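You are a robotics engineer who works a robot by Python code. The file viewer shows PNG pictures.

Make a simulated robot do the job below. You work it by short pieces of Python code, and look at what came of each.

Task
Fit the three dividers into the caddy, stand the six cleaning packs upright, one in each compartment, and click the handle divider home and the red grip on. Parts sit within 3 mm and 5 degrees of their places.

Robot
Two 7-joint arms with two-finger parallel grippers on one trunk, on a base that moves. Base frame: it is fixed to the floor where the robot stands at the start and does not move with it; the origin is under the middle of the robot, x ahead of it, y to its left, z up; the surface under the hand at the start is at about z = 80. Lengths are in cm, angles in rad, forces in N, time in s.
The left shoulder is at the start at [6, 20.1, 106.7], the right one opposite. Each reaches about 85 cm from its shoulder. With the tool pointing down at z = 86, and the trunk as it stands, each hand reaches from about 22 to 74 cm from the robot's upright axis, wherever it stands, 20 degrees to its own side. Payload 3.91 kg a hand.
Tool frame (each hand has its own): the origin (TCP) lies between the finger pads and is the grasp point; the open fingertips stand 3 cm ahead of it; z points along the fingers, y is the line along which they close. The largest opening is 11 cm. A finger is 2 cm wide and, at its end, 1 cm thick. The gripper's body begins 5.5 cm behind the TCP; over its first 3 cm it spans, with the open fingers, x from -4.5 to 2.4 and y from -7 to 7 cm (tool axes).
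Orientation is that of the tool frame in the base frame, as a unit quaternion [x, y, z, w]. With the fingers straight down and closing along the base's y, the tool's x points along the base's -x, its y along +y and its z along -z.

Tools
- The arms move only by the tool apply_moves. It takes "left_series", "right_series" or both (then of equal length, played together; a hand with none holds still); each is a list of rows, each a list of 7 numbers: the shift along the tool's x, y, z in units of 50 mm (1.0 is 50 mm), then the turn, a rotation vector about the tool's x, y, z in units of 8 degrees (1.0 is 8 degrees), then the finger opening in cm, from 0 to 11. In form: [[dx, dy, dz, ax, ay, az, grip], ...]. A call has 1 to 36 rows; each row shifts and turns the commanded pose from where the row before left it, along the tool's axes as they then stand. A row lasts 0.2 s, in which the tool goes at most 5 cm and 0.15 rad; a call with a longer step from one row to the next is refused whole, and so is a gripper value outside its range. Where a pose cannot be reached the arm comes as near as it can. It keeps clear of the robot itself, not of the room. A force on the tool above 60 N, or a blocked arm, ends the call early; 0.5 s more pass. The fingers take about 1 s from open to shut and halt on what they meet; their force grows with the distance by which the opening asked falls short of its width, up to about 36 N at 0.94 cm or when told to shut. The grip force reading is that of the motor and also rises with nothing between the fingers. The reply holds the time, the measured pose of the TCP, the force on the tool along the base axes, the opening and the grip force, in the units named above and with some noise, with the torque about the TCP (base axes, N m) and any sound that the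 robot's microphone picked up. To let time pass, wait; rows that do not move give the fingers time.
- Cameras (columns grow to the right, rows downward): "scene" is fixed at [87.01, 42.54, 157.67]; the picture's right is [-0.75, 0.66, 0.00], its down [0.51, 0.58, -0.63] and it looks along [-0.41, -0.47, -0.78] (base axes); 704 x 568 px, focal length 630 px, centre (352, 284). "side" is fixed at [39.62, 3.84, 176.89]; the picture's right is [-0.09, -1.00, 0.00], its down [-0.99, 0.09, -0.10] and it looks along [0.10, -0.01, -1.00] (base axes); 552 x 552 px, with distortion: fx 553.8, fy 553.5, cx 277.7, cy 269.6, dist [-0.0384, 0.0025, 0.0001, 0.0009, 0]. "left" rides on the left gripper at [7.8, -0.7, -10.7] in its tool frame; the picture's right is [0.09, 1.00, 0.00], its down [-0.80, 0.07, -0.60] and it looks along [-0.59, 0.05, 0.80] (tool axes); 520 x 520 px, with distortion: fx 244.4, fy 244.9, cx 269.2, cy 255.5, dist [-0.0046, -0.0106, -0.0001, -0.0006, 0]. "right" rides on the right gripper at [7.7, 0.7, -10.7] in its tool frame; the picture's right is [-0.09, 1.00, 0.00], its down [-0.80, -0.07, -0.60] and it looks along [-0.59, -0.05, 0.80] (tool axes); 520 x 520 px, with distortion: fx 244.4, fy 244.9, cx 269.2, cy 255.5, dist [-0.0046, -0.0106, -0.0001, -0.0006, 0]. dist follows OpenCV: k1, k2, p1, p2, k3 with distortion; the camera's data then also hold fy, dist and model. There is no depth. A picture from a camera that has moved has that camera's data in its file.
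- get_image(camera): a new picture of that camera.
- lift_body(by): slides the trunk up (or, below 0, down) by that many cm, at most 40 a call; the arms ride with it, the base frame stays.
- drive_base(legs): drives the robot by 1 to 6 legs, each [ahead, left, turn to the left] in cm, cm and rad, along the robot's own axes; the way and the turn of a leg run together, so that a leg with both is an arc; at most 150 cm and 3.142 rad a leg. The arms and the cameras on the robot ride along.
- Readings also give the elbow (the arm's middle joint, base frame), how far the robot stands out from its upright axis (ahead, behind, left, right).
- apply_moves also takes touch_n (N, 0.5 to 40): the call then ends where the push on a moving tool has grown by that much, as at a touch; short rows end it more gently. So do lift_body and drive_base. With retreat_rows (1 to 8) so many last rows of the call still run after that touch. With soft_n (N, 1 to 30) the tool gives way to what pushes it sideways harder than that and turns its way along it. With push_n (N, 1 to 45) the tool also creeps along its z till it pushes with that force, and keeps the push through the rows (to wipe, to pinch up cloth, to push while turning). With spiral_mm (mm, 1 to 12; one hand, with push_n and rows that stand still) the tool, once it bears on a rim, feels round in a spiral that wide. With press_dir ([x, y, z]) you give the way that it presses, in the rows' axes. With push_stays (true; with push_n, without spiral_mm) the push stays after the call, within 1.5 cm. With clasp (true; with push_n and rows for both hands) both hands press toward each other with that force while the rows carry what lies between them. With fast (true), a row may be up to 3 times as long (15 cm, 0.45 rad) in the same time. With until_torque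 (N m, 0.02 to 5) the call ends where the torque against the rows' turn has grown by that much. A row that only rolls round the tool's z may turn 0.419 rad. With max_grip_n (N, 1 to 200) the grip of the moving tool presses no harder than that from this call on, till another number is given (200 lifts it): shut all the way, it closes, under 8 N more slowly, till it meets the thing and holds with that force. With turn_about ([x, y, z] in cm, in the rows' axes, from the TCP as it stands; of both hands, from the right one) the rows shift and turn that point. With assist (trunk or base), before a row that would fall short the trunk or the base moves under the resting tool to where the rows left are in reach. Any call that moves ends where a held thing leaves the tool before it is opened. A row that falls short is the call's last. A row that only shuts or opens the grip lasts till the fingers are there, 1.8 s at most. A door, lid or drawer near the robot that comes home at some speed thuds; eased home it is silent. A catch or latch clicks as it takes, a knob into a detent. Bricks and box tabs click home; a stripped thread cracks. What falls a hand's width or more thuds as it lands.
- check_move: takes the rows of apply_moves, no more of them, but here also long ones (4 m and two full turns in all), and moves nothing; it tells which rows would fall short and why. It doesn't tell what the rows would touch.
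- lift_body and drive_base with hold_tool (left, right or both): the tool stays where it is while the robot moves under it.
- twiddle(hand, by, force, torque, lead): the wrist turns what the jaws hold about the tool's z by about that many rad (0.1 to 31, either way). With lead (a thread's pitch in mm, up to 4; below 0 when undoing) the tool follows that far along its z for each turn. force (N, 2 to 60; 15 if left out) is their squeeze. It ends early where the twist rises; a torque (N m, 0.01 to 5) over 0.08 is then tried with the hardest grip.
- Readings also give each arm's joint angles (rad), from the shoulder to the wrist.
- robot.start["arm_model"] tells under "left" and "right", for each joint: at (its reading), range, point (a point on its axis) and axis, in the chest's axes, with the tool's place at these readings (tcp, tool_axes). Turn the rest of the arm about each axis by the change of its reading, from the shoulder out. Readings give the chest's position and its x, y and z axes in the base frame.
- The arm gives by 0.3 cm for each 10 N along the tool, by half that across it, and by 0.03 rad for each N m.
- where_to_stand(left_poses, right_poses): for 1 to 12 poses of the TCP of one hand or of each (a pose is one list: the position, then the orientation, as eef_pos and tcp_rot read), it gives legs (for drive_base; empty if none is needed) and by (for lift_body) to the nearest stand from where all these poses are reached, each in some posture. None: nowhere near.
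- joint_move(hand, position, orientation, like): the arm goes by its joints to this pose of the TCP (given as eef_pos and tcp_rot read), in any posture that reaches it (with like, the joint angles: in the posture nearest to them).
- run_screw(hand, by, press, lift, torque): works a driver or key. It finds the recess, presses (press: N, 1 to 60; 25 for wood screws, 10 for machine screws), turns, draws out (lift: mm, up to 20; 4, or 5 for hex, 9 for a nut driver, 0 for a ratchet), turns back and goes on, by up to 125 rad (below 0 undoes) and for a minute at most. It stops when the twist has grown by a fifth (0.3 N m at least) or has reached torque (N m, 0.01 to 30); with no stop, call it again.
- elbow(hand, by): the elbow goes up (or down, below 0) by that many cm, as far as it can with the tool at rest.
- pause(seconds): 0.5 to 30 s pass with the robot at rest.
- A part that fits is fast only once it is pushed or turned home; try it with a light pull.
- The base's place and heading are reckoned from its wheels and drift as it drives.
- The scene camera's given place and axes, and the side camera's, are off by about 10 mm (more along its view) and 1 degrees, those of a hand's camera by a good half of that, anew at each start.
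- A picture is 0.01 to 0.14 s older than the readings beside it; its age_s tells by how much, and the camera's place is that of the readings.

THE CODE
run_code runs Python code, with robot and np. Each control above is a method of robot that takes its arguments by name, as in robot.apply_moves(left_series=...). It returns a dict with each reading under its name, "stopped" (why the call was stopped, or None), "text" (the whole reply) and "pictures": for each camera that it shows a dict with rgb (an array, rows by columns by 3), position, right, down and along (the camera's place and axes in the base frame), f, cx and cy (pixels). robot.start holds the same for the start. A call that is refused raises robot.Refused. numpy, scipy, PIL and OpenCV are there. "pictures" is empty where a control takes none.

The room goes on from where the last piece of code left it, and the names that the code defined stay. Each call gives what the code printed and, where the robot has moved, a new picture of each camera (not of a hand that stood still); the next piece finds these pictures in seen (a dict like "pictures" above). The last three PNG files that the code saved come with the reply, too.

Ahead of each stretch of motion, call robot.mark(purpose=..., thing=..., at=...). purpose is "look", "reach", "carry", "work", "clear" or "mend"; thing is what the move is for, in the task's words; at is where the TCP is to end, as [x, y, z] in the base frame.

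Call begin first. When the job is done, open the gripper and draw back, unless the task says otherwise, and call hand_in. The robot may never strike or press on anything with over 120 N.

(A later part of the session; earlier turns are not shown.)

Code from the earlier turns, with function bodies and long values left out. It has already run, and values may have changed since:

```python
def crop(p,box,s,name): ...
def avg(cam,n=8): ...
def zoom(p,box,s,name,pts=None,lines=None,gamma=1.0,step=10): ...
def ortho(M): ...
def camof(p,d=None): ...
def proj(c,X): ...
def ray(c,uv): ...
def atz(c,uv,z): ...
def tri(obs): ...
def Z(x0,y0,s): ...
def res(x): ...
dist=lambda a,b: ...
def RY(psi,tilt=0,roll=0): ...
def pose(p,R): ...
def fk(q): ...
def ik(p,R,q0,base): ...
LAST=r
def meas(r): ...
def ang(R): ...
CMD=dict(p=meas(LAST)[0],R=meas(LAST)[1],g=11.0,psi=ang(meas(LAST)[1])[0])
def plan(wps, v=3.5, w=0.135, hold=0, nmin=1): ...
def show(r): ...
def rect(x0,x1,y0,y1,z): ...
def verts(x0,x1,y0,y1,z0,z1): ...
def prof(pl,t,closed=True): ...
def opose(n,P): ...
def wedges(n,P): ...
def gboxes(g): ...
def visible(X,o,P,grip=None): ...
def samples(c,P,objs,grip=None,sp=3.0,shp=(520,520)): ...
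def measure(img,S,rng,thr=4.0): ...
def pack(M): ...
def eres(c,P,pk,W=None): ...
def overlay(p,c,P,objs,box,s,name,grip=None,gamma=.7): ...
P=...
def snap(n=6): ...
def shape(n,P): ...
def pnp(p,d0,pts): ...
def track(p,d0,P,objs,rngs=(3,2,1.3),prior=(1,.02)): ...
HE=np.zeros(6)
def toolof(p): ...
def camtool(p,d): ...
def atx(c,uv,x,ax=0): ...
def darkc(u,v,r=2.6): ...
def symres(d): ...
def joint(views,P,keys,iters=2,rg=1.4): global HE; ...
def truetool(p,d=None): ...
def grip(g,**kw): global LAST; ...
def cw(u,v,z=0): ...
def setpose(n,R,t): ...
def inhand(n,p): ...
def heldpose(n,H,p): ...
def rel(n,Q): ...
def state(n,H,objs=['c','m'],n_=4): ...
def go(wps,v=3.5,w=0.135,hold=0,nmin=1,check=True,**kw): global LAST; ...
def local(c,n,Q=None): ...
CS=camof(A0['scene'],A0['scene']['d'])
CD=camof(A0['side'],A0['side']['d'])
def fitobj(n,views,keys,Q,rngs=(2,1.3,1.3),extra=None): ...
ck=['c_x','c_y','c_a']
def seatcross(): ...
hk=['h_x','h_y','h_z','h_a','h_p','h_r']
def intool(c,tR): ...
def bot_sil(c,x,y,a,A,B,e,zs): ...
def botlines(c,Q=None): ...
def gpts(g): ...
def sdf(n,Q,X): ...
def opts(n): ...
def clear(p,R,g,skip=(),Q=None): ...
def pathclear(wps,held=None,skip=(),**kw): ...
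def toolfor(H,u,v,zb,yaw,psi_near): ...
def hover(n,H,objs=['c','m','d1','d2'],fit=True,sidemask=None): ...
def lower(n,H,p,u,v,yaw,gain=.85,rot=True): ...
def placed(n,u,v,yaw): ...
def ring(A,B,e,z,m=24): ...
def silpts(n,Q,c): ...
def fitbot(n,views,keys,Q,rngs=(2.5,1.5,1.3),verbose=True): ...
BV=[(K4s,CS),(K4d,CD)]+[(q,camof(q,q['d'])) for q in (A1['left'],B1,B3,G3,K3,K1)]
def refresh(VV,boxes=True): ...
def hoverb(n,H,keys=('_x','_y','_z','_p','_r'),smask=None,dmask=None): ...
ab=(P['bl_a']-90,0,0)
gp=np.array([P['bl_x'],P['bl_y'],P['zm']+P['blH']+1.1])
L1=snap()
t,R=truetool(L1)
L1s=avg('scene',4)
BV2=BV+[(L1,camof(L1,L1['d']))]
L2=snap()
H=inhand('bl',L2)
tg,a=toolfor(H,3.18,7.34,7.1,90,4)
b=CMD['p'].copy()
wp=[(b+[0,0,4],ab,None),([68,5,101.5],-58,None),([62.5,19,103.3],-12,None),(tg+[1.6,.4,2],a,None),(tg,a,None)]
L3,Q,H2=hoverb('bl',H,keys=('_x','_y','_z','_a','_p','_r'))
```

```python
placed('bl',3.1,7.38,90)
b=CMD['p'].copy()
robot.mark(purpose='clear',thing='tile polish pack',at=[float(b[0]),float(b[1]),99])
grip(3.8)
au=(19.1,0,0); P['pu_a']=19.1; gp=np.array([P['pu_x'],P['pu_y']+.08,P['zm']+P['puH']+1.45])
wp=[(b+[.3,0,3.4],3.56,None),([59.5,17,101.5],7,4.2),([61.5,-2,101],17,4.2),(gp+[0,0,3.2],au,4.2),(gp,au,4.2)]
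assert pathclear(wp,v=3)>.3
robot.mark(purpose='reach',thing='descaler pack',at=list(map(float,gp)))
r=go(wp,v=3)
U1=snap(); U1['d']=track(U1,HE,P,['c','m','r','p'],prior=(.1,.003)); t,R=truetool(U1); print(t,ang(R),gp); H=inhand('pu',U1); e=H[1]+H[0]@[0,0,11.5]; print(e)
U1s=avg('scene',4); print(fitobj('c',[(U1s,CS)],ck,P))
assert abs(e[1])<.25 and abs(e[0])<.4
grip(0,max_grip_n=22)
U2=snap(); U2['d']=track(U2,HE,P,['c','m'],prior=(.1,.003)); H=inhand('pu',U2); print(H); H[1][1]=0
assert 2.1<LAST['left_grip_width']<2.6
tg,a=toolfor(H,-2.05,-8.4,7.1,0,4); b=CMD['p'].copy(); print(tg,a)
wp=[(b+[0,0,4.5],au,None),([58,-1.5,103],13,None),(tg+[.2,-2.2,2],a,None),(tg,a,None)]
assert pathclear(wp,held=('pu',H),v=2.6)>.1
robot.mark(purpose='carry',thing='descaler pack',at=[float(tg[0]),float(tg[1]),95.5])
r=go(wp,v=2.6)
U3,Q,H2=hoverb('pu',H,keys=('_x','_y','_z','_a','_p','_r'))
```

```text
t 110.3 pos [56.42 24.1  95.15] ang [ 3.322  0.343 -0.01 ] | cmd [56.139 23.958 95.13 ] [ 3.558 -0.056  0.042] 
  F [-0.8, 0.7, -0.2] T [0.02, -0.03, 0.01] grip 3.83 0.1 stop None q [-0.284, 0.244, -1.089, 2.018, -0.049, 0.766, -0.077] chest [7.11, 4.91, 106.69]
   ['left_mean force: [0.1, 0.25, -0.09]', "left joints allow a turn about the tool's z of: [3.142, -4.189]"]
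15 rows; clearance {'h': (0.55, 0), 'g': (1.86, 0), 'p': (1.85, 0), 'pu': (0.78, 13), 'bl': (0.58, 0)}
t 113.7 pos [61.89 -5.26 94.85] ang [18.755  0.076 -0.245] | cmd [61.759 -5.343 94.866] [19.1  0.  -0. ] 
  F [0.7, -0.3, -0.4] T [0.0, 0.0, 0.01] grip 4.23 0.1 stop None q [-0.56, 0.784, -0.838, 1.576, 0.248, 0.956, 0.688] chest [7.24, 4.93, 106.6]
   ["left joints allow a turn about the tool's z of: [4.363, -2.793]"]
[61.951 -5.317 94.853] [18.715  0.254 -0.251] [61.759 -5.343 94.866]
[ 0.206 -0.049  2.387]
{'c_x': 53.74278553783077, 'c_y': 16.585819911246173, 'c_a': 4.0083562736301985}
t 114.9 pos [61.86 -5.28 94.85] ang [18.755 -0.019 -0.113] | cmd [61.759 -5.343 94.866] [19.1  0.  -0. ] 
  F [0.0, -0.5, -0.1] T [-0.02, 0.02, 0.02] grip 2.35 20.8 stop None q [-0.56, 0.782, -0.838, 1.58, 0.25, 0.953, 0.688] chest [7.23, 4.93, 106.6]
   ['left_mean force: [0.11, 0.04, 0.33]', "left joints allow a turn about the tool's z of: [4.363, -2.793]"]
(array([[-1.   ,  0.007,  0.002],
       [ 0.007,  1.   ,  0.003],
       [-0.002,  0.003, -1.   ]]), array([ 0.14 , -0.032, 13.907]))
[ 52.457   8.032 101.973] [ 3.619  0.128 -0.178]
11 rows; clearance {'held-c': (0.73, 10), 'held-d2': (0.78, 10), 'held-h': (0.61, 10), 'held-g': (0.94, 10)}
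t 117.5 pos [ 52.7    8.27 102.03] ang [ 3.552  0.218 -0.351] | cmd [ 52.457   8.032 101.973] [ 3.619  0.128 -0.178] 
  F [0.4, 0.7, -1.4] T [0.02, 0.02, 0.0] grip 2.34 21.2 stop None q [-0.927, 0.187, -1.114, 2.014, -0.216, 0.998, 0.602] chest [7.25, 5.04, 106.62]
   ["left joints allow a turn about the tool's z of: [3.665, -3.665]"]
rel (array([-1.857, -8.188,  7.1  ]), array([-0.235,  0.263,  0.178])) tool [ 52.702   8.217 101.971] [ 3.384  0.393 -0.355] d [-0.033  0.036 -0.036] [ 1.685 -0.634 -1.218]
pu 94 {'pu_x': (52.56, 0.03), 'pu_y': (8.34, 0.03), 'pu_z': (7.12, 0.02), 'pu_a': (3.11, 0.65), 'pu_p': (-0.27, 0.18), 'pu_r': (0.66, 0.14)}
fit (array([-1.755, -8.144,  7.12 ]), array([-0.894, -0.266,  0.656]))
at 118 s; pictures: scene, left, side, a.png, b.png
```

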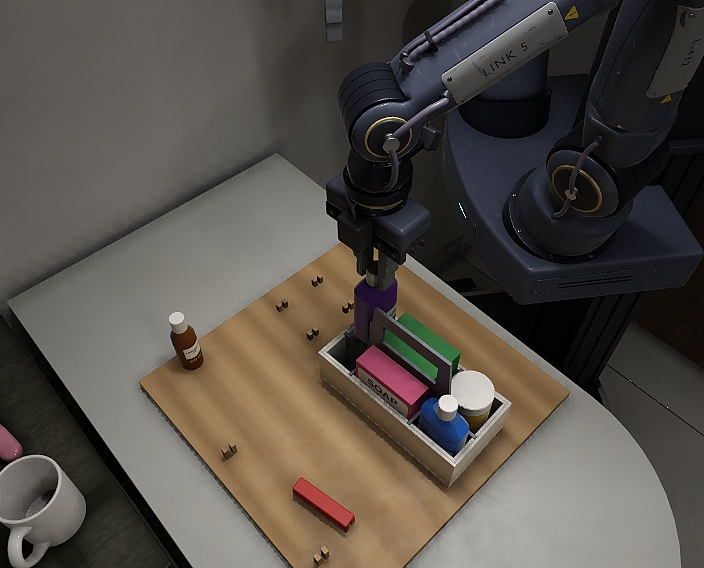

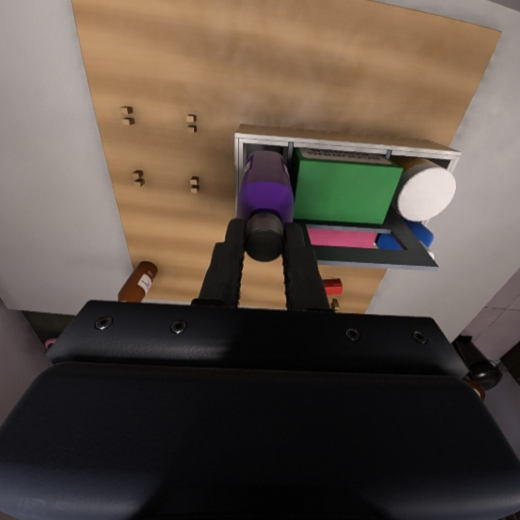

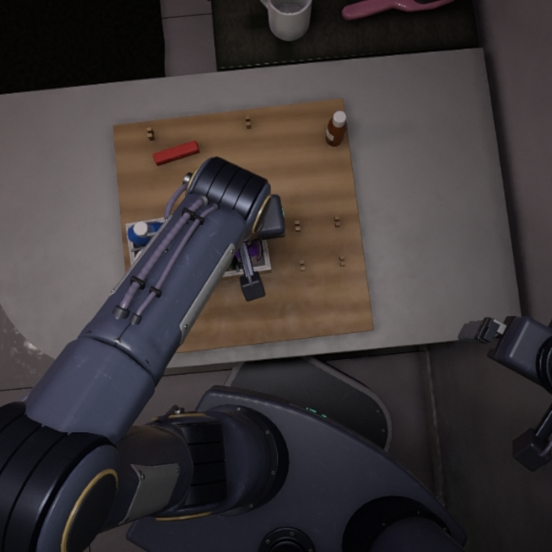

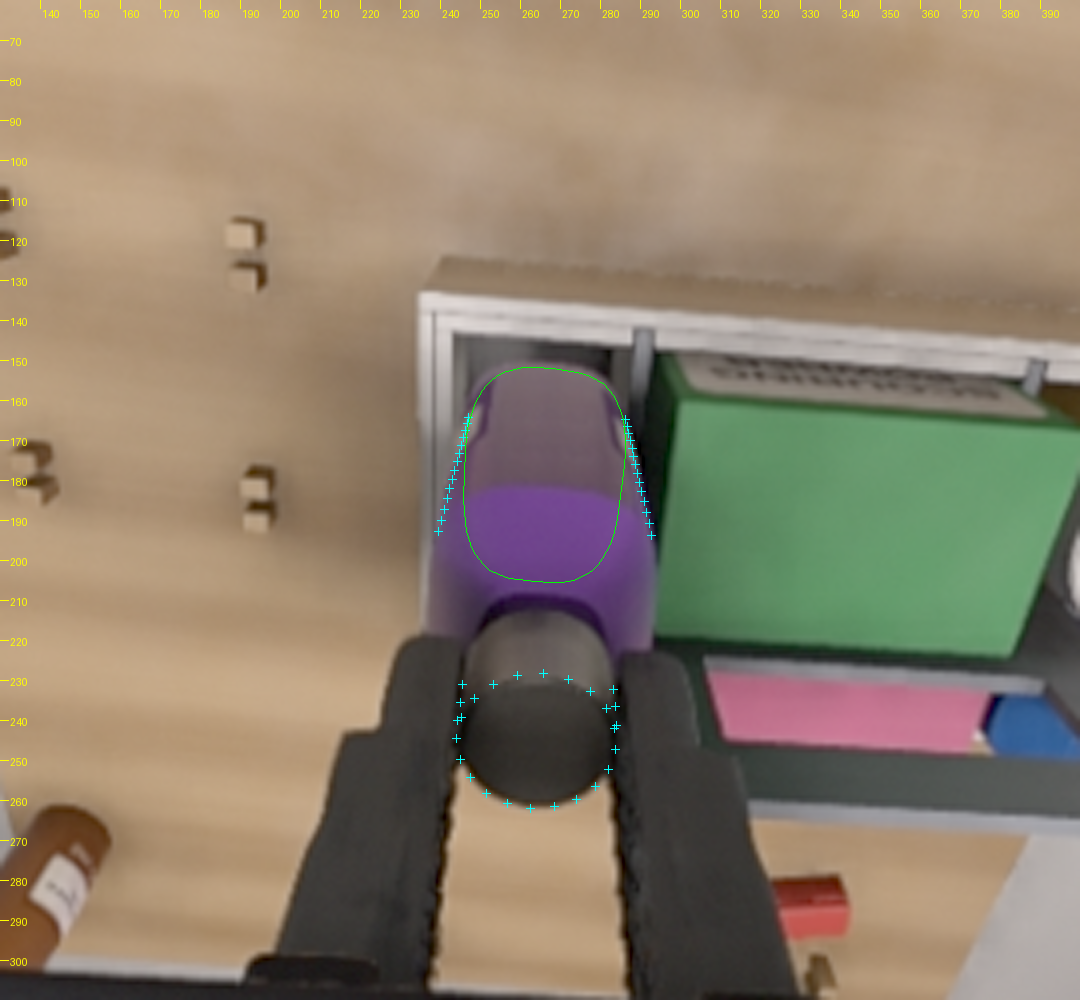

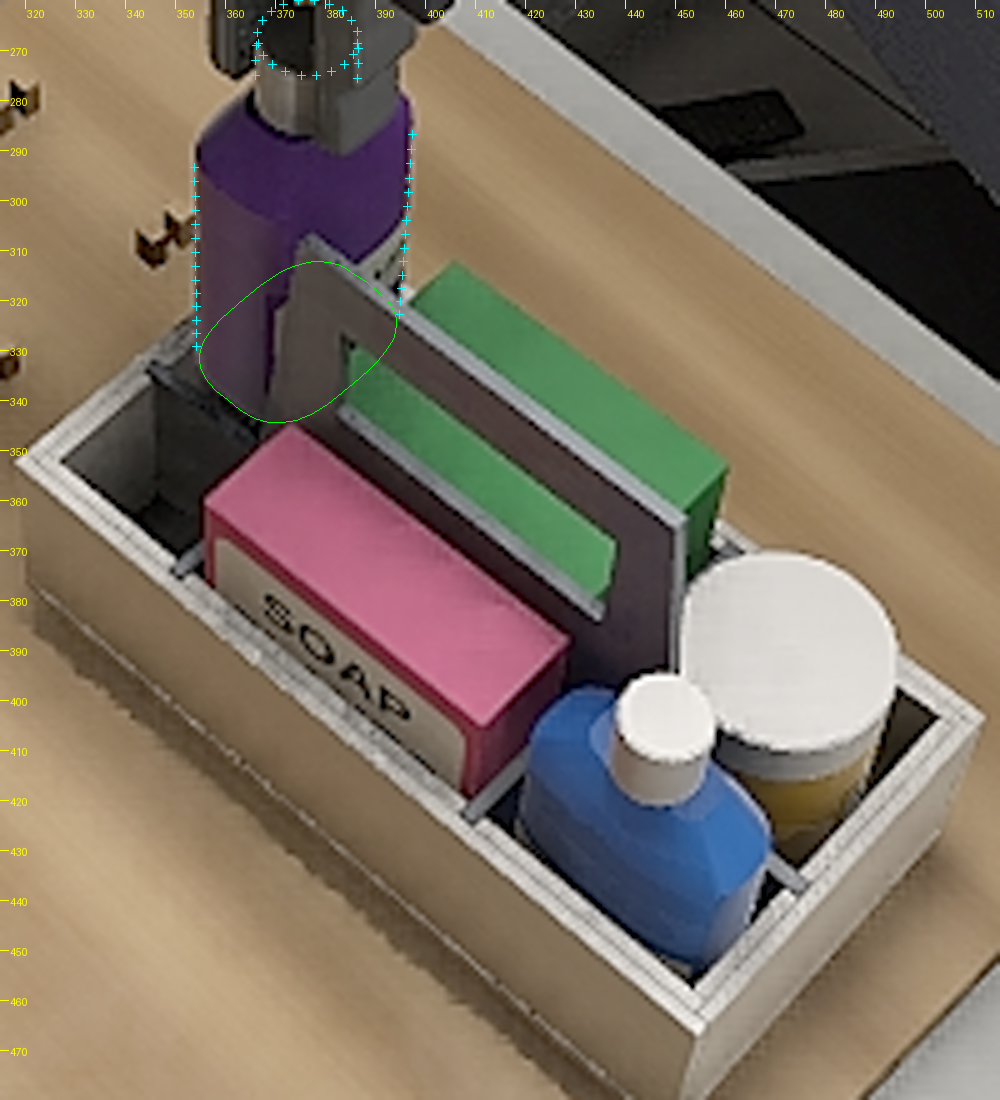

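```python
U4,Q=lower('pu',H,U3,-2.02,-8.36,0.2,gain=.9)
placed('pu',-2.01,-8.34,0)
for psi in (-50,-35,-20,4,20):
    for tilt in (0,8,15):
        R_=RY(psi,tilt); tp=cw(3.12,-8.34,P['zm']+.6+P['brH']-.8)-2.25*R_[:,2]; print(psi,tilt,clear(tp,R_,2.9,skip=('br',)))
```

```text
delta [-0.217 -0.142 -6.498] [ 0.435 -0.264  0.177]
t 122.2 pos [52.34  8.15 95.45] ang [3.551 0.118 0.111] | cmd [52.262  7.904 95.45 ] [ 4.011 -0.11  -0.019] 
  F [0.4, -0.2, -0.4] T [-0.05, -0.03, -0.01] grip 2.34 20.2 stop stopped in row 20 (left hand): the force on the tool changed by as much as was asked; the commanded pose now lies on the row's line, as far along as the tool got q [-0.707, 0.353, -1.0, 2.115, -0.065, 0.74, 0.454] chest [7.25, 5.02, 106.62]
   ["left joints allow a turn about the tool's z of: [3.84, -3.665]", "stopped in row 20 (left hand): the force on the tool changed by as much as was asked; the commanded pose now lies on the row's line, as far along as the tool got"]
rel (array([-2.077, -8.381,  0.608]), array([-0.238, -0.103, -0.202])) tool [52.401  8.096 95.481] [3.38  0.024 0.023] d [-0.06   0.069 -0.042] [ 0.091 -0.752  0.01 ]
-50 0 {'h': 1.21, 'p': 0.78, 'pu': -0.13}
-50 8 {'h': 1.72, 'p': 0.7, 'pu': -0.19}
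-50 15 {'h': 1.72, 'p': 0.65, 'pu': -0.22}
-35 0 {'h': 1.15, 'p': 0.49, 'pu': 0.12}
-35 8 {'h': 1.9, 'p': 0.43, 'pu': 0.05}
-35 15 {'h': 1.85, 'p': 0.39, 'pu': -0.0}
-20 0 {'h': 1.02, 'g': 2.4, 'p': 0.37, 'pu': 0.53}
-20 8 {'h': 1.43, 'g': 2.3, 'p': 0.33, 'pu': 0.44}
-20 15 {'h': 1.37, 'g': 2.24, 'p': 0.31, 'pu': 0.38}
4 0 {'h': 0.82, 'g': 1.49, 'p': 0.56, 'pu': 1.44}
4 8 {'h': 0.74, 'g': 1.4, 'p': 0.56, 'pu': 1.35}
4 15 {'h': 0.67, 'g': 1.34, 'p': 0.56, 'pu': 1.28}
20 0 {'h': 0.06, 'g': 1.13, 'p': 0.39, 'pu': 0.81}
20 8 {'h': 0.11, 'g': 1.08, 'p': 0.39, 'pu': 0.72}
20 15 {'h': 0.05, 'g': 1.06, 'p': 0.4, 'pu': 0.65}
at 122 s; pictures: scene, left, side
```

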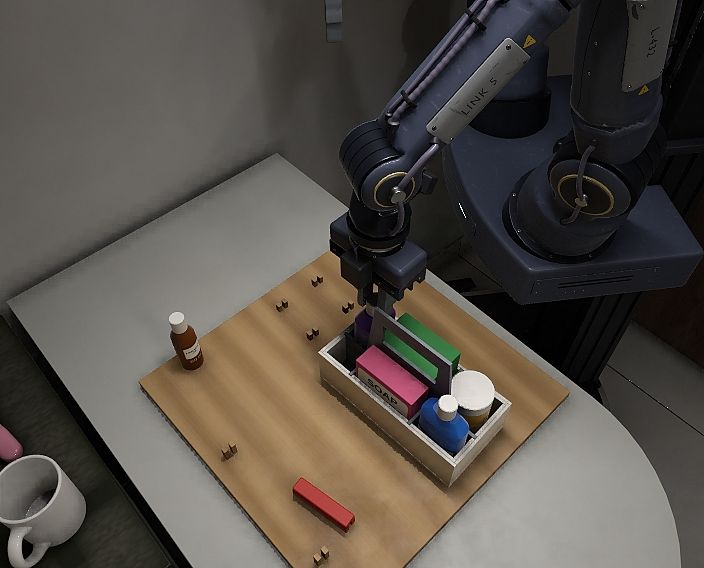

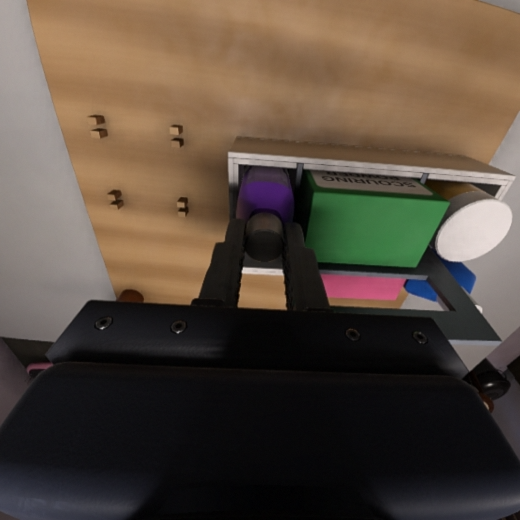

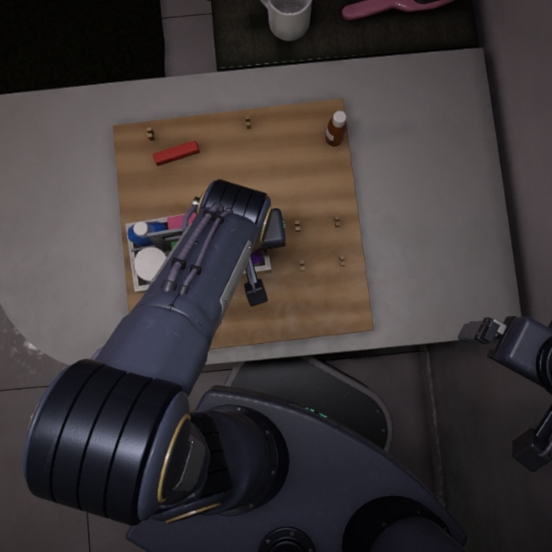

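```python
b=CMD['p'].copy()
robot.mark(purpose='clear',thing='descaler pack',at=[float(b[0]),float(b[1]),99])
grip(3.9)
an=(2,0,0); gp=np.array([P['br_x']-.12,P['br_y'],P['zm']+P['brH']+1.45])
wp=[(b+[0,0,3.4],4,None),([57,3.5,101],3.5,None),([69,-6.3,99.5],2.3,None),(gp+[0,0,3.2],an,None),(gp,an,None)]
assert pathclear(wp,v=3)>.3
robot.mark(purpose='reach',thing='small brown bottle pack',at=list(map(float,gp)))
r=go(wp,v=3)
N1=snap(); N1['d']=track(N1,HE,P,['c','m','r','p'],prior=(.1,.003)); t,R=truetool(N1); print(t,ang(R),gp); H=inhand('br',N1); e=H[1]+H[0]@[0,0,9.5]; print(e)
N1s=avg('scene',4); print(fitobj('c',[(N1s,CS)],ck,P))
assert abs(e[1])<.25 and abs(e[0])<.4
grip(0,max_grip_n=18)
N2=snap(); N2['d']=track(N2,HE,P,['c','m'],prior=(.1,.003)); H=inhand('br',N2); print(H); H[1][1]=0
assert 1.7<LAST['left_grip_width']<2.2
tg,a=toolfor(H,3.15,-8.55,7.1,-4,4); b=CMD['p'].copy(); print(tg,a)
wp=[(b+[0,0,4],an,None),([66,-2,101],an,None),(tg+[1.8,-1.8,2],a,None),(tg,a,None)]
assert pathclear(wp,held=('br',H),v=3)>.1
robot.mark(purpose='carry',thing='small brown bottle pack',at=[float(tg[0]),float(tg[1]),93.4])
r=go(wp,v=3)
N3,Q,H2=hoverb('br',H)
```

```text
t 122.7 pos [52.25  8.04 95.45] ang [3.551 0.118 0.111] | cmd [52.262  7.904 95.45 ] [ 4.011 -0.11  -0.019] 
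  F [0.2, 0.6, -0.5] T [0.0, 0.03, -0.02] grip 3.91 0.0 stop None q [-0.709, 0.353, -1.002, 2.115, -0.065, 0.742, 0.457] chest [7.24, 5.02, 106.63]
   ['left_mean force: [0.46, 0.07, -0.52]', "left joints allow a turn about the tool's z of: [3.84, -3.665]"]
14 rows; clearance {'h': (1.37, 2), 'g': (1.45, 0), 'pu': (0.49, 0), 'br': (0.92, 13)}
t 125.9 pos [71.79 -8.29 92.67] ang [ 1.948 -0.002 -0.115] | cmd [71.837 -8.452 92.813] [ 2.  0. -0.] 
  F [-0.7, -0.6, 0.5] T [0.01, -0.03, -0.03] grip 3.91 0.0 stop None q [-0.283, 1.0, -0.707, 1.098, 0.255, 1.134, 0.396] chest [7.12, 4.92, 106.66]
   ["left joints allow a turn about the tool's z of: [3.84, -2.967]"]
[71.838 -8.332 92.679] [ 1.8    0.105 -0.023] [71.837 -8.452 92.813]
[-0.119 -0.125  2.212]
{'c_x': 53.743989371435795, 'c_y': 16.58606539175432, 'c_a': 4.012096328830236}
t 127.2 pos [71.8  -8.34 92.72] ang [1.604 0.002 0.115] | cmd [71.837 -8.452 92.813] [ 2.  0. -0.] 
  F [0.2, 0.7, 0.1] T [-0.02, 0.02, 0.01] grip 1.93 16.3 stop None q [-0.283, 0.998, -0.703, 1.098, 0.255, 1.133, 0.391] chest [7.12, 4.92, 106.65]
   ['left_mean force: [-0.12, 0.09, 0.35]', "left joints allow a turn about the tool's z of: [3.84, -2.967]"]
(array([[-1.   , -0.027,  0.002],
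       [-0.027,  1.   , -0.   ],
       [-0.002, -0.   , -1.   ]]), array([-0.076, -0.057, 11.795]))
[57.43   8.277 99.862] [1.579 0.117 0.002]
12 rows; clearance {'held-c': (0.74, 11), 'held-d2': (1.11, 11), 'h': (1.12, 11), 'held-h': (0.65, 11), 'held-p': (1.65, 11), 'held-pu': (0.89, 11)}
t 130.0 pos [57.69  8.36 99.85] ang [ 1.147  0.341 -0.233] | cmd [57.43   8.277 99.862] [1.579 0.117 0.002] 
  F [-1.0, -0.4, -0.6] T [-0.03, 0.0, 0.0] grip 1.92 16.6 stop None q [-0.62, 0.346, -0.962, 1.888, -0.065, 0.948, 0.36] chest [7.17, 4.78, 106.6]
   ["left joints allow a turn about the tool's z of: [3.665, -3.491]"]
rel (array([ 3.263, -8.475,  7.163]), array([-4.431,  0.277,  0.193])) tool [57.594  8.321 99.925] [ 1.149  0.388 -0.199] d [ 0.026 -0.095  0.037] [ 0.678 -0.893 -0.024]
br 83 {'br_x': (57.59, 0.02), 'br_y': (8.37, 0.01), 'br_z': (7.23, 0.03), 'br_p': (0.05, 0.19), 'br_r': (0.23, 0.16)}
fit (array([ 3.269, -8.469,  7.23 ]), array([-4.431,  0.054,  0.229]))
at 130 s; pictures: scene, left, side, a.png, b.png
```

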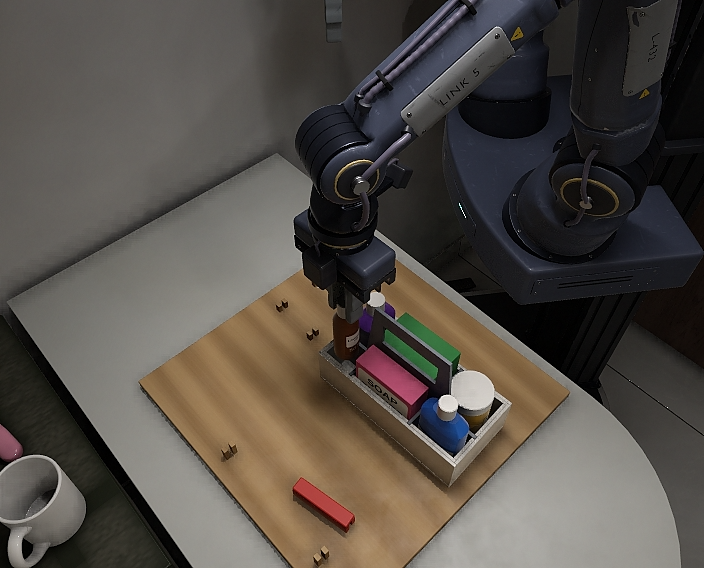

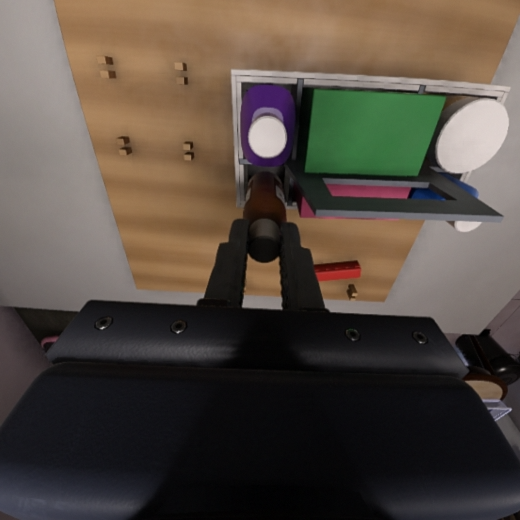

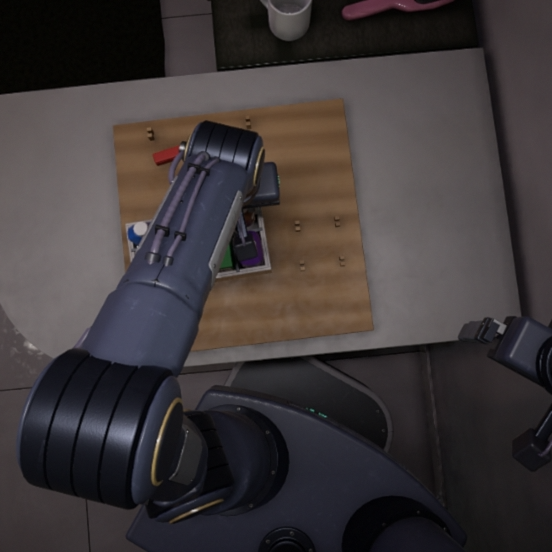

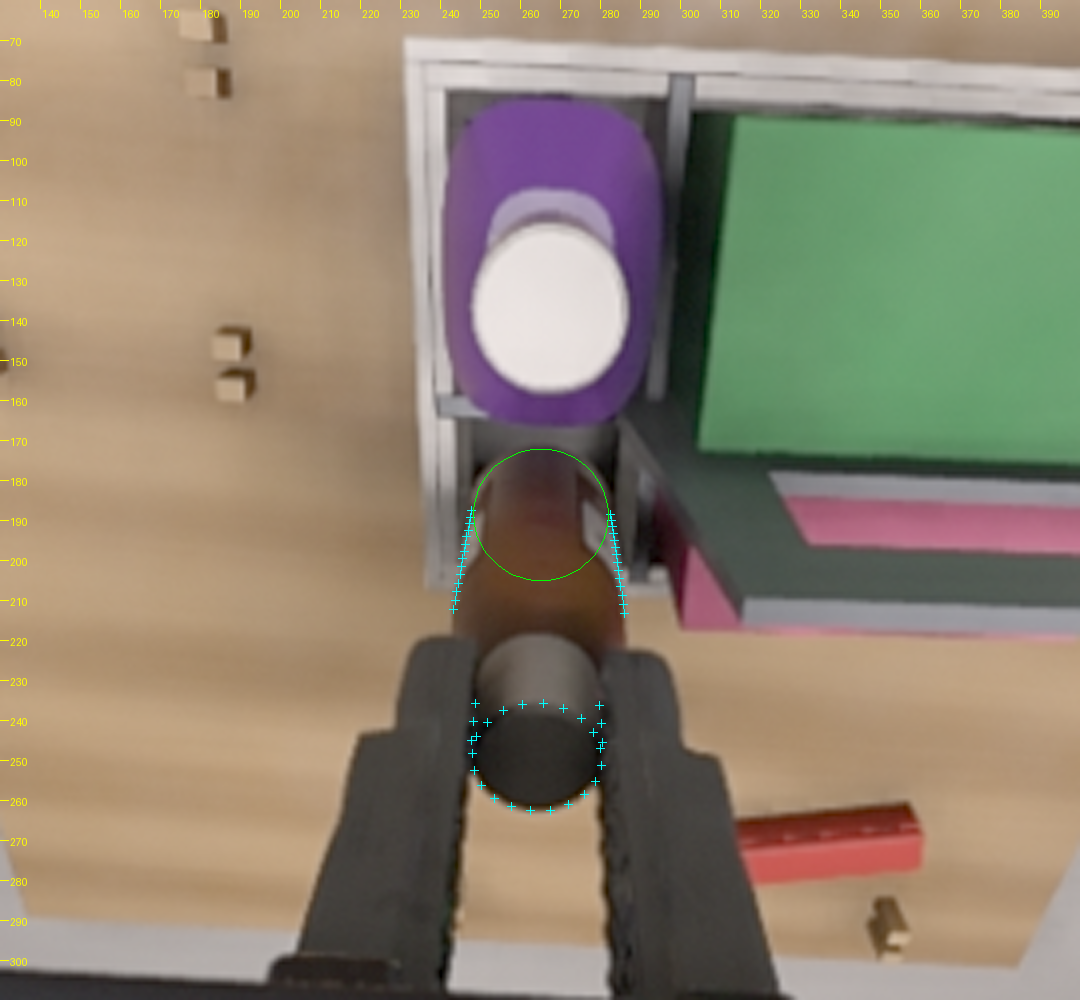

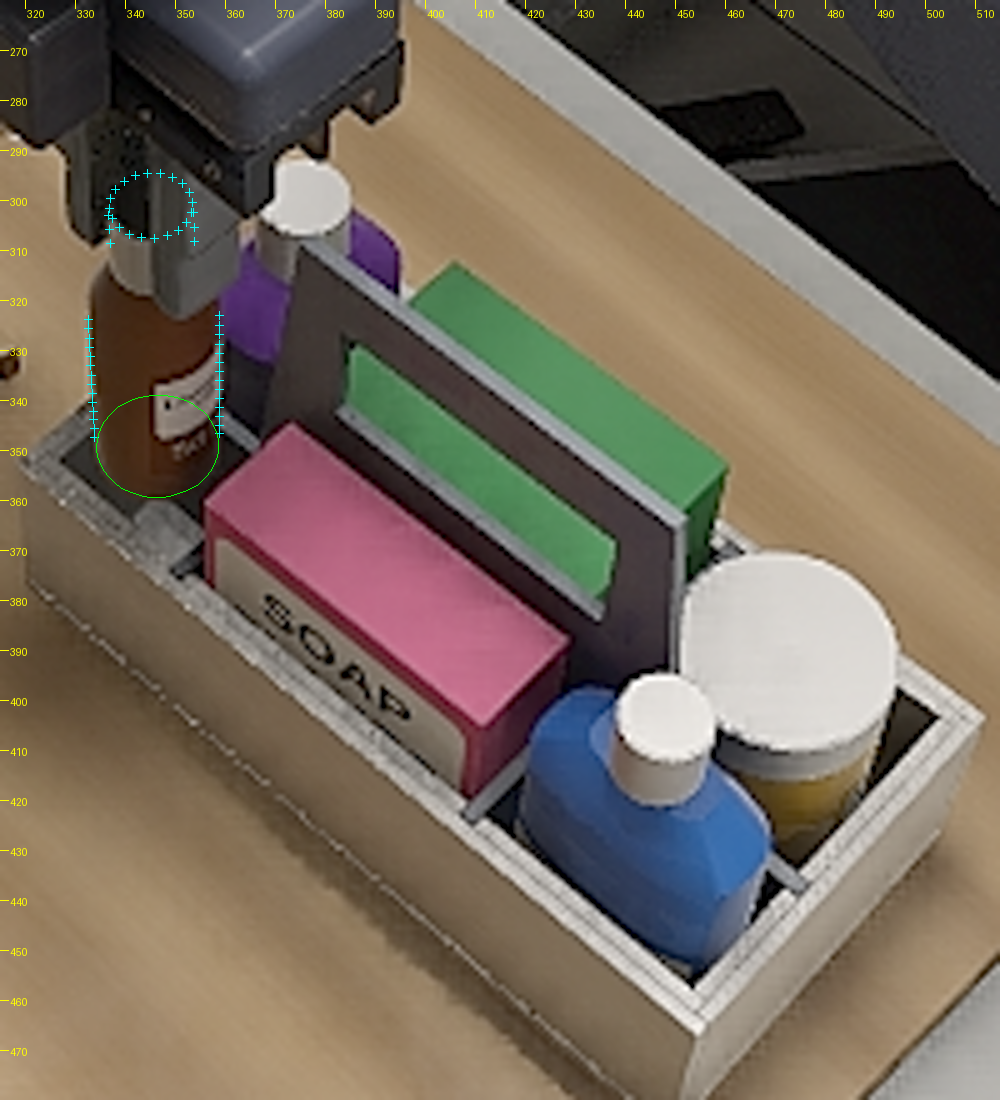

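```python
N4,Q=lower('br',H,N3,3.16,-8.42,-4.4,gain=.9)
```

```text
delta [-0.163  0.088 -6.563] [ 0.031 -0.272  0.2  ]
t 134.5 pos [57.41  8.58 93.33] ang [1.146 0.001 0.115] | cmd [57.283  8.356 93.33 ] [ 1.607 -0.128  0.182] 
  F [0.2, 0.1, 0.5] T [0.03, 0.0, 0.01] grip 1.92 16.8 stop stopped in row 20 (left hand): the force on the tool changed by as much as was asked; the commanded pose now lies on the row's line, as far along as the tool got q [-0.464, 0.483, -0.885, 1.969, 0.061, 0.728, 0.241] chest [7.17, 4.77, 106.64]
   ["left joints allow a turn about the tool's z of: [3.84, -3.491]", "stopped in row 20 (left hand): the force on the tool changed by as much as was asked; the commanded pose now lies on the row's line, as far along as the tool got"]
rel (array([ 3.229, -8.336,  0.634]), array([-4.449, -0.097, -0.07 ])) tool [57.473  8.512 93.395] [1.131 0.022 0.075] d [0.    0.005 0.03 ] [ 0.096 -0.249 -0.26 ]
at 135 s; pictures: scene, left, side
```

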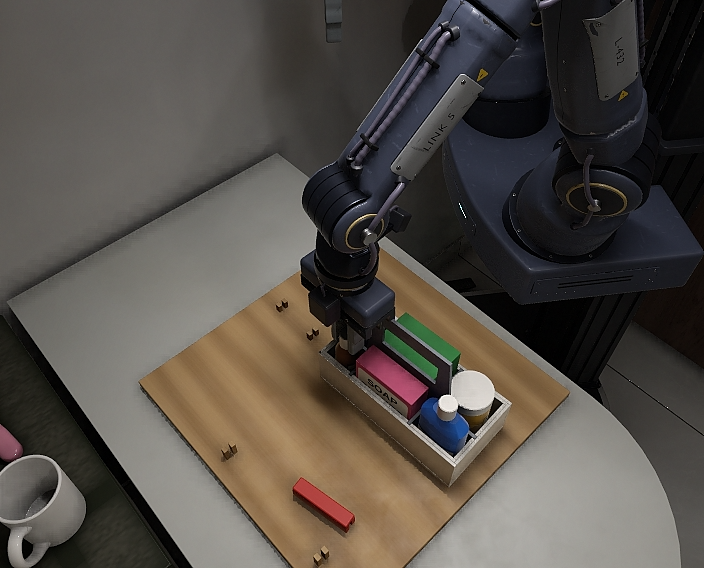

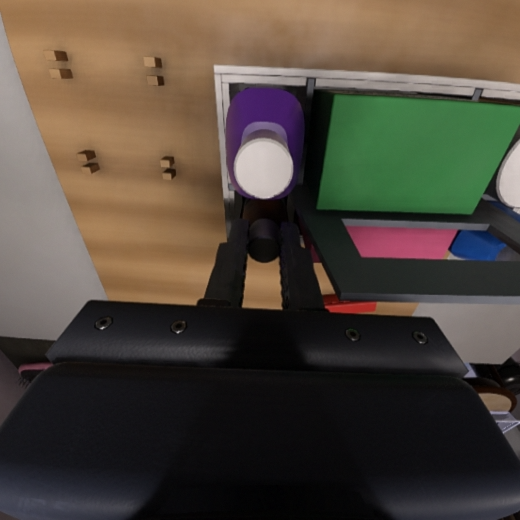

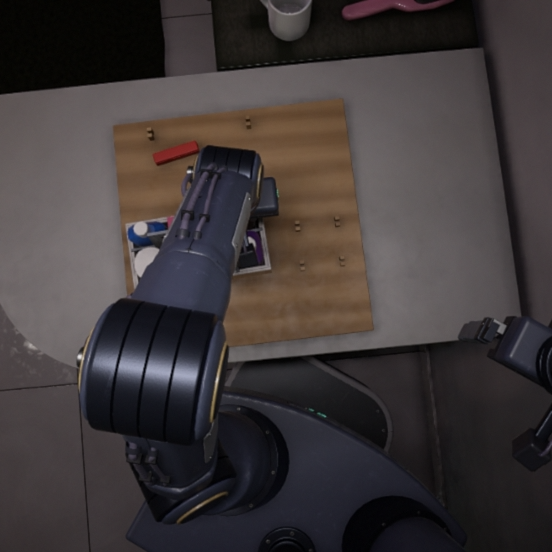

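```python
placed('br',3.2,-8.34,0)
b=CMD['p'].copy()
robot.mark(purpose='clear',thing='small brown bottle pack',at=[float(b[0]),float(b[1]),98])
grip(2.8)
Rh,th=opose('h',P); top=th+Rh@[0,0,P['hH']]; print(top)
gp=top+[-.15,-.12,-.3]; ah=(P['h_a'],0,0); print(ah)
wp=[(b+[.15,0,3.6],1.6,None),([57.3,10,102.5],-20,None),([55.2,15.6,103.6],-74,None),(gp+[0,0,4.3],ah,2.4),(gp,ah,2.2)]
assert pathclear(wp,v=2.6,w=.145)>.25
robot.mark(purpose='reach',thing='handle divider',at=list(map(float,gp)))
r=go(wp,v=2.6,w=.145)
M1=snap(); M1['d']=track(M1,HE,P,['c','m','r','g','p'],prior=(.1,.003)); t,R=truetool(M1); print(t,ang(R)); 
M1s=avg('scene',4); M1d=avg('side',4)
for q in (M1s,M1d): q['tool']=(t,R); q['g']=2.2
M1d['mask']=lambda u,v:u<215
P.update(fitobj('h',[(M1,camof(M1,M1['d'])),(M1s,CS),(M1d,CD)],hk,P)); print(rel('h',P))
H=inhand('h',M1); print(H[0],H[1]+H[0]@[0,0,15])
```

```text
t 135.3 pos [57.36  8.54 93.36] ang [1.146 0.001 0.115] | cmd [57.283  8.356 93.33 ] [ 1.607 -0.128  0.182] 
  F [0.0, -0.7, -0.1] T [0.01, -0.01, -0.01] grip 2.82 0.1 stop None q [-0.468, 0.483, -0.885, 1.97, 0.061, 0.73, 0.243] chest [7.17, 4.77, 106.64]
   ['left_mean force: [-0.09, 0.1, -0.07]', "left joints allow a turn about the tool's z of: [3.84, -3.491]"]
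[54.856 16.692 97.937]
(-86.27216968115027, 0, 0)
16 rows; clearance {'h': (0.74, 15), 'g': (1.51, 0), 'p': (0.7, 0), 'pu': (1.24, 0), 'br': (0.27, 0)}
t 139.0 pos [54.78 16.65 97.54] ang [-86.759   0.083   0.079] | cmd [54.706 16.572 97.637] [-86.272   0.     -0.   ] 
  F [-0.4, 0.5, -0.3] T [-0.03, 0.03, 0.0] grip 2.29 0.1 stop None q [-0.45, 0.15, -0.932, 2.065, -0.26, 0.845, -1.22] chest [7.16, 4.79, 106.64]
   ["left joints allow a turn about the tool's z of: [1.745, -5.585]"]
[54.844 16.695 97.504] [-86.792   0.29    0.212]
(array([1.098, 0.075, 0.794]), array([-90.233,   0.155,  -0.103]))
[[-1.     0.01   0.002]
 [ 0.01   1.    -0.002]
 [-0.002 -0.002 -1.   ]] [0.    0.02  0.743]
at 139 s; pictures: scene, left, side
```

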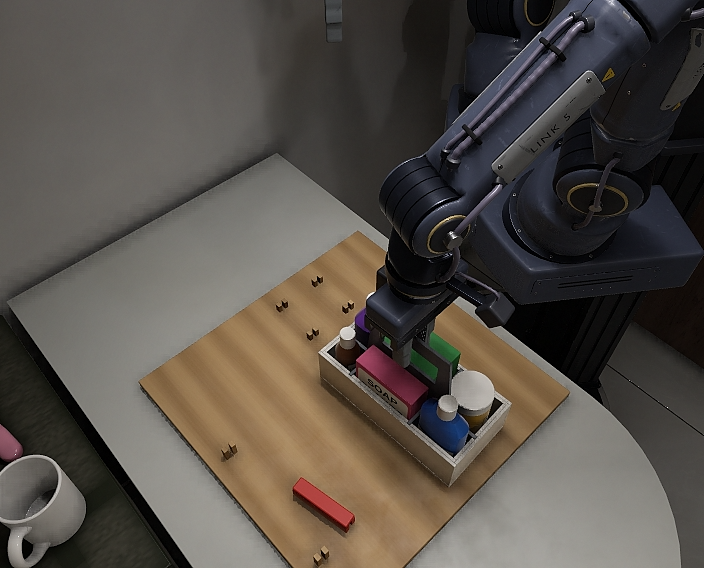

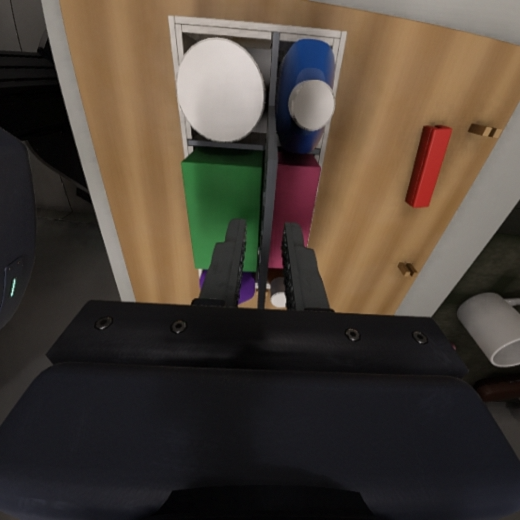

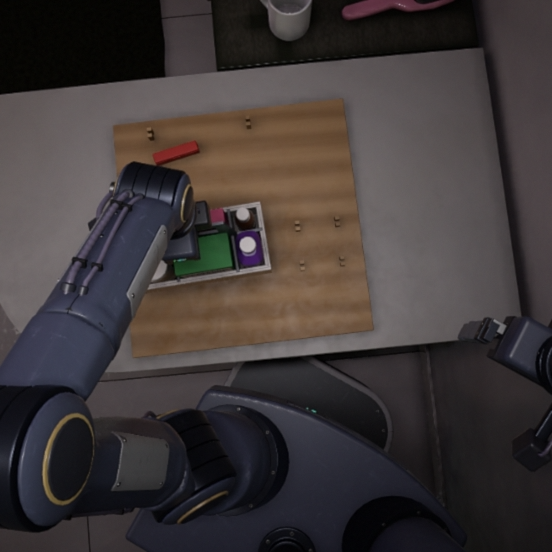

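```python
b=CMD['p'].copy(); ah=(-85.75,0,0)
r=go([(b,ah,0)],hold=1,max_grip_n=200)
if LAST['left_gripper_force']<30: grip(0)
M2=snap(); M2['d']=track(M2,HE,P,['c','m','r','g','p'],prior=(.1,.003)); print(truetool(M2)[0])
robot.mark(purpose='work',thing='handle divider',at=[float(b[0]),float(b[1]),float(b[2]-.3)])
LAST=robot.apply_moves(left_series=[[0]*7]*4,push_n=22); show(LAST)
M3=snap(); M3['d']=track(M3,HE,P,['c','m','r','g','p'],prior=(.1,.003)); print(truetool(M3)[0])
```

```text
t 139.9 pos [54.89 16.71 97.54] ang [-86.19    0.167   0.157] | cmd [54.706 16.572 97.637] [-85.75   0.    -0.  ] 
  F [-1.7, 1.1, 0.6] T [0.0, 0.03, 0.02] grip 0.36 36.1 stop None q [-0.449, 0.154, -0.93, 2.059, -0.258, 0.848, -1.211] chest [7.16, 4.81, 106.64]
   ["left joints allow a turn about the tool's z of: [1.745, -5.585]"]
[54.904 16.653 97.537]
t 140.9 pos [54.77 16.74 97.54] ang [-86.19    0.162  -0.005] | cmd [54.706 16.572 97.637] [-85.75   0.    -0.  ] 
  F [-1.6, 3.1, 21.2] T [0.05, 0.02, 0.06] grip 0.36 36.6 stop None q [-0.44, 0.159, -0.929, 2.061, -0.251, 0.838, -1.22] chest [7.08, 4.99, 106.68]
   ['left_mean force: [-2.14, 1.65, 17.55]', "left joints allow a turn about the tool's z of: [1.745, -5.411]", 'heard: snap']
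[54.87  16.713 97.418]
at 141 s; pictures: scene, left, side
```

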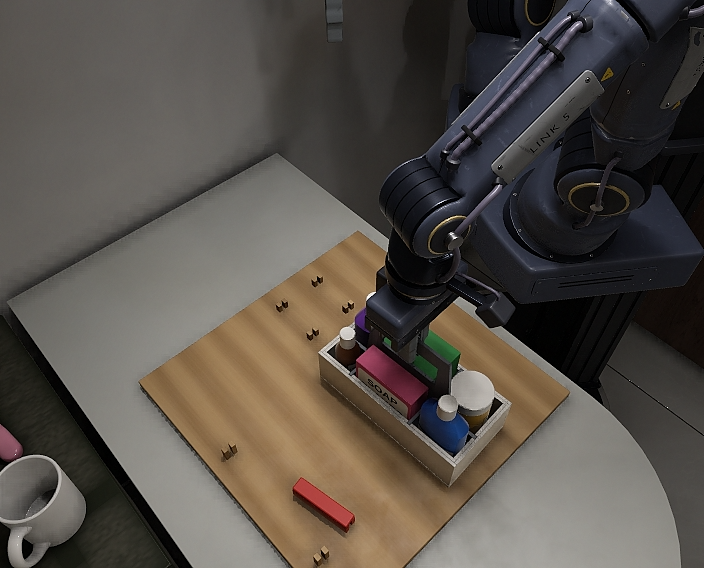

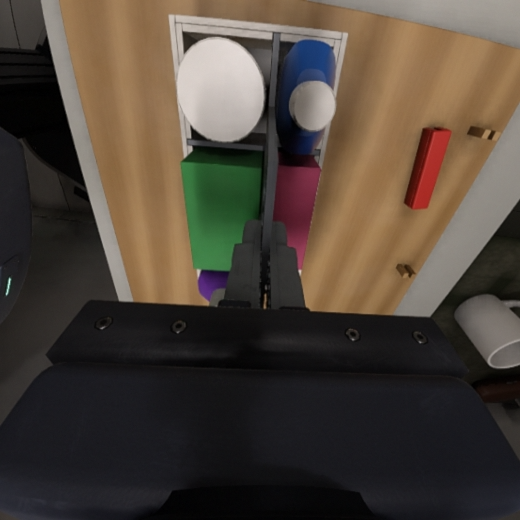

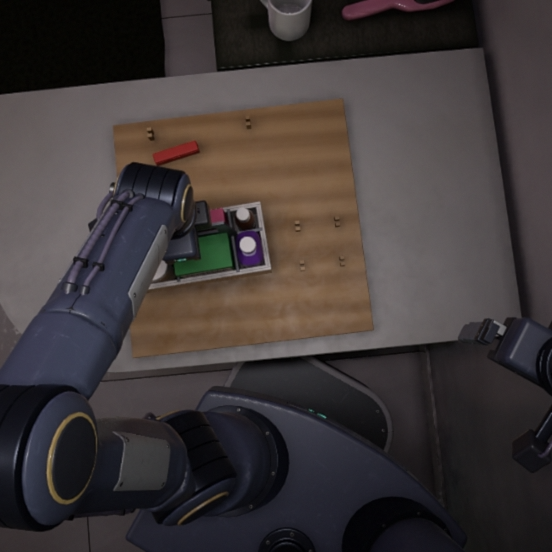

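```python
LAST=robot.pause(seconds=.5); show(LAST)
fz=LAST['left_mean force'][2]
CMD['p'][2]=97.5-max(fz,0)*.03
up=max(fz,0)*.03+.22; b=CMD['p'].copy()
robot.mark(purpose='work',thing='handle divider',at=[float(b[0]),float(b[1]),float(b[2]+up)])
r=go([(b+[0,0,up],ah,None)],v=.2,nmin=2,hold=3,check=False)
M4=snap(); M4['d']=track(M4,HE,P,['c','m','r','g','p'],prior=(.1,.003)); print(truetool(M4)[0])
```

```text
t 141.4 pos [54.77 16.74 97.54] ang [-86.19    0.162  -0.005] | cmd [54.706 16.572 97.637] [-85.75   0.    -0.  ] 
  F [-2.4, 1.5, 19.7] T [0.0, 0.01, 0.05] grip 0.36 36.2 stop None q [-0.44, 0.159, -0.929, 2.061, -0.251, 0.838, -1.22] chest [7.08, 4.98, 106.68]
   ['left_mean force: [-2.09, 2.02, 20.93]']
t 143.8 pos [54.77 16.74 97.54] ang [-86.19    0.246   0.073] | cmd [54.706 16.572 97.72 ] [-85.75   0.    -0.  ] 
  F [1.4, -0.5, -2.7] T [-0.02, -0.06, -0.01] grip 0.36 36.2 stop None q [-0.445, 0.15, -0.927, 2.065, -0.262, 0.843, -1.21] chest [7.1, 4.92, 106.58]
   ['left_mean force: [0.99, 0.65, -0.16]', "left joints allow a turn about the tool's z of: [1.745, -5.585]"]
[54.864 16.716 97.422]
at 144 s; pictures: scene, side
```

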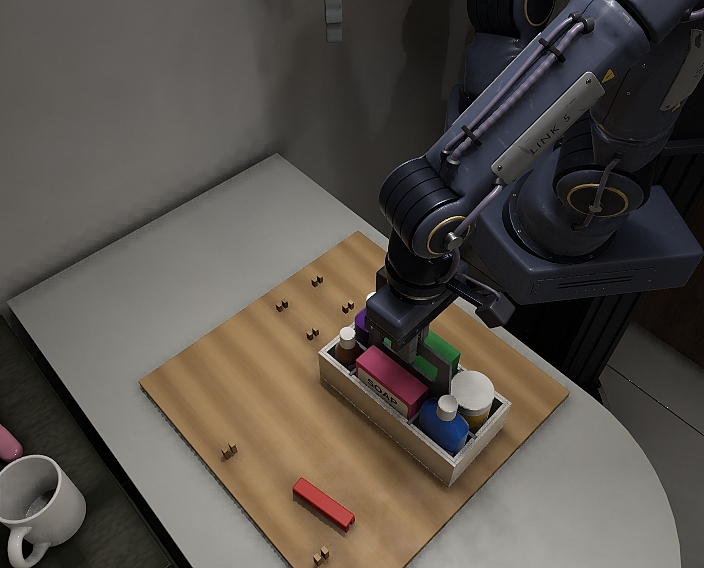

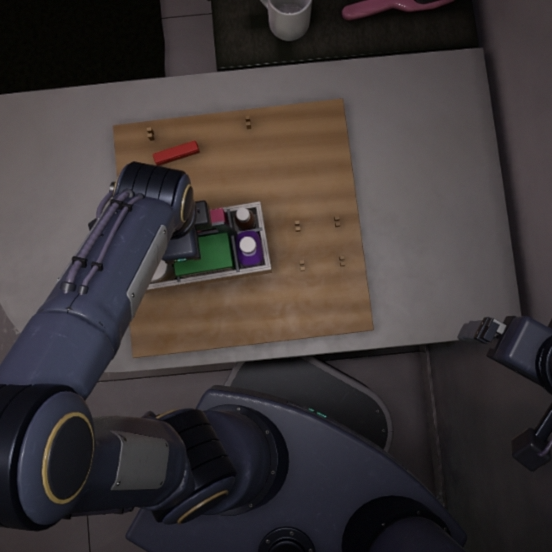

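```python
CMD['p'][2]=97.52; b=CMD['p'].copy()
r=go([(b+[0,0,.25],ah,None)],v=.2,nmin=2,hold=3,check=False)
M5=snap(); M5['d']=track(M5,HE,P,['c','m','r','g','p'],prior=(.1,.003)); print(truetool(M5)[0])
```

```text
t 145.6 pos [54.7  16.76 97.75] ang [-86.028   0.246   0.073] | cmd [54.706 16.572 97.77 ] [-85.75   0.    -0.  ] 
  F [1.6, -0.6, -1.1] T [0.0, -0.07, 0.03] grip 0.36 36.3 stop None q [-0.454, 0.14, -0.927, 2.063, -0.272, 0.855, -1.197] chest [7.06, 4.92, 106.59]
   ['left_mean force: [0.3, 0.21, -0.82]', "left joints allow a turn about the tool's z of: [1.745, -5.585]", 'heard: pop']
[54.83  16.685 97.799]
at 146 s; pictures: scene, left, side
```

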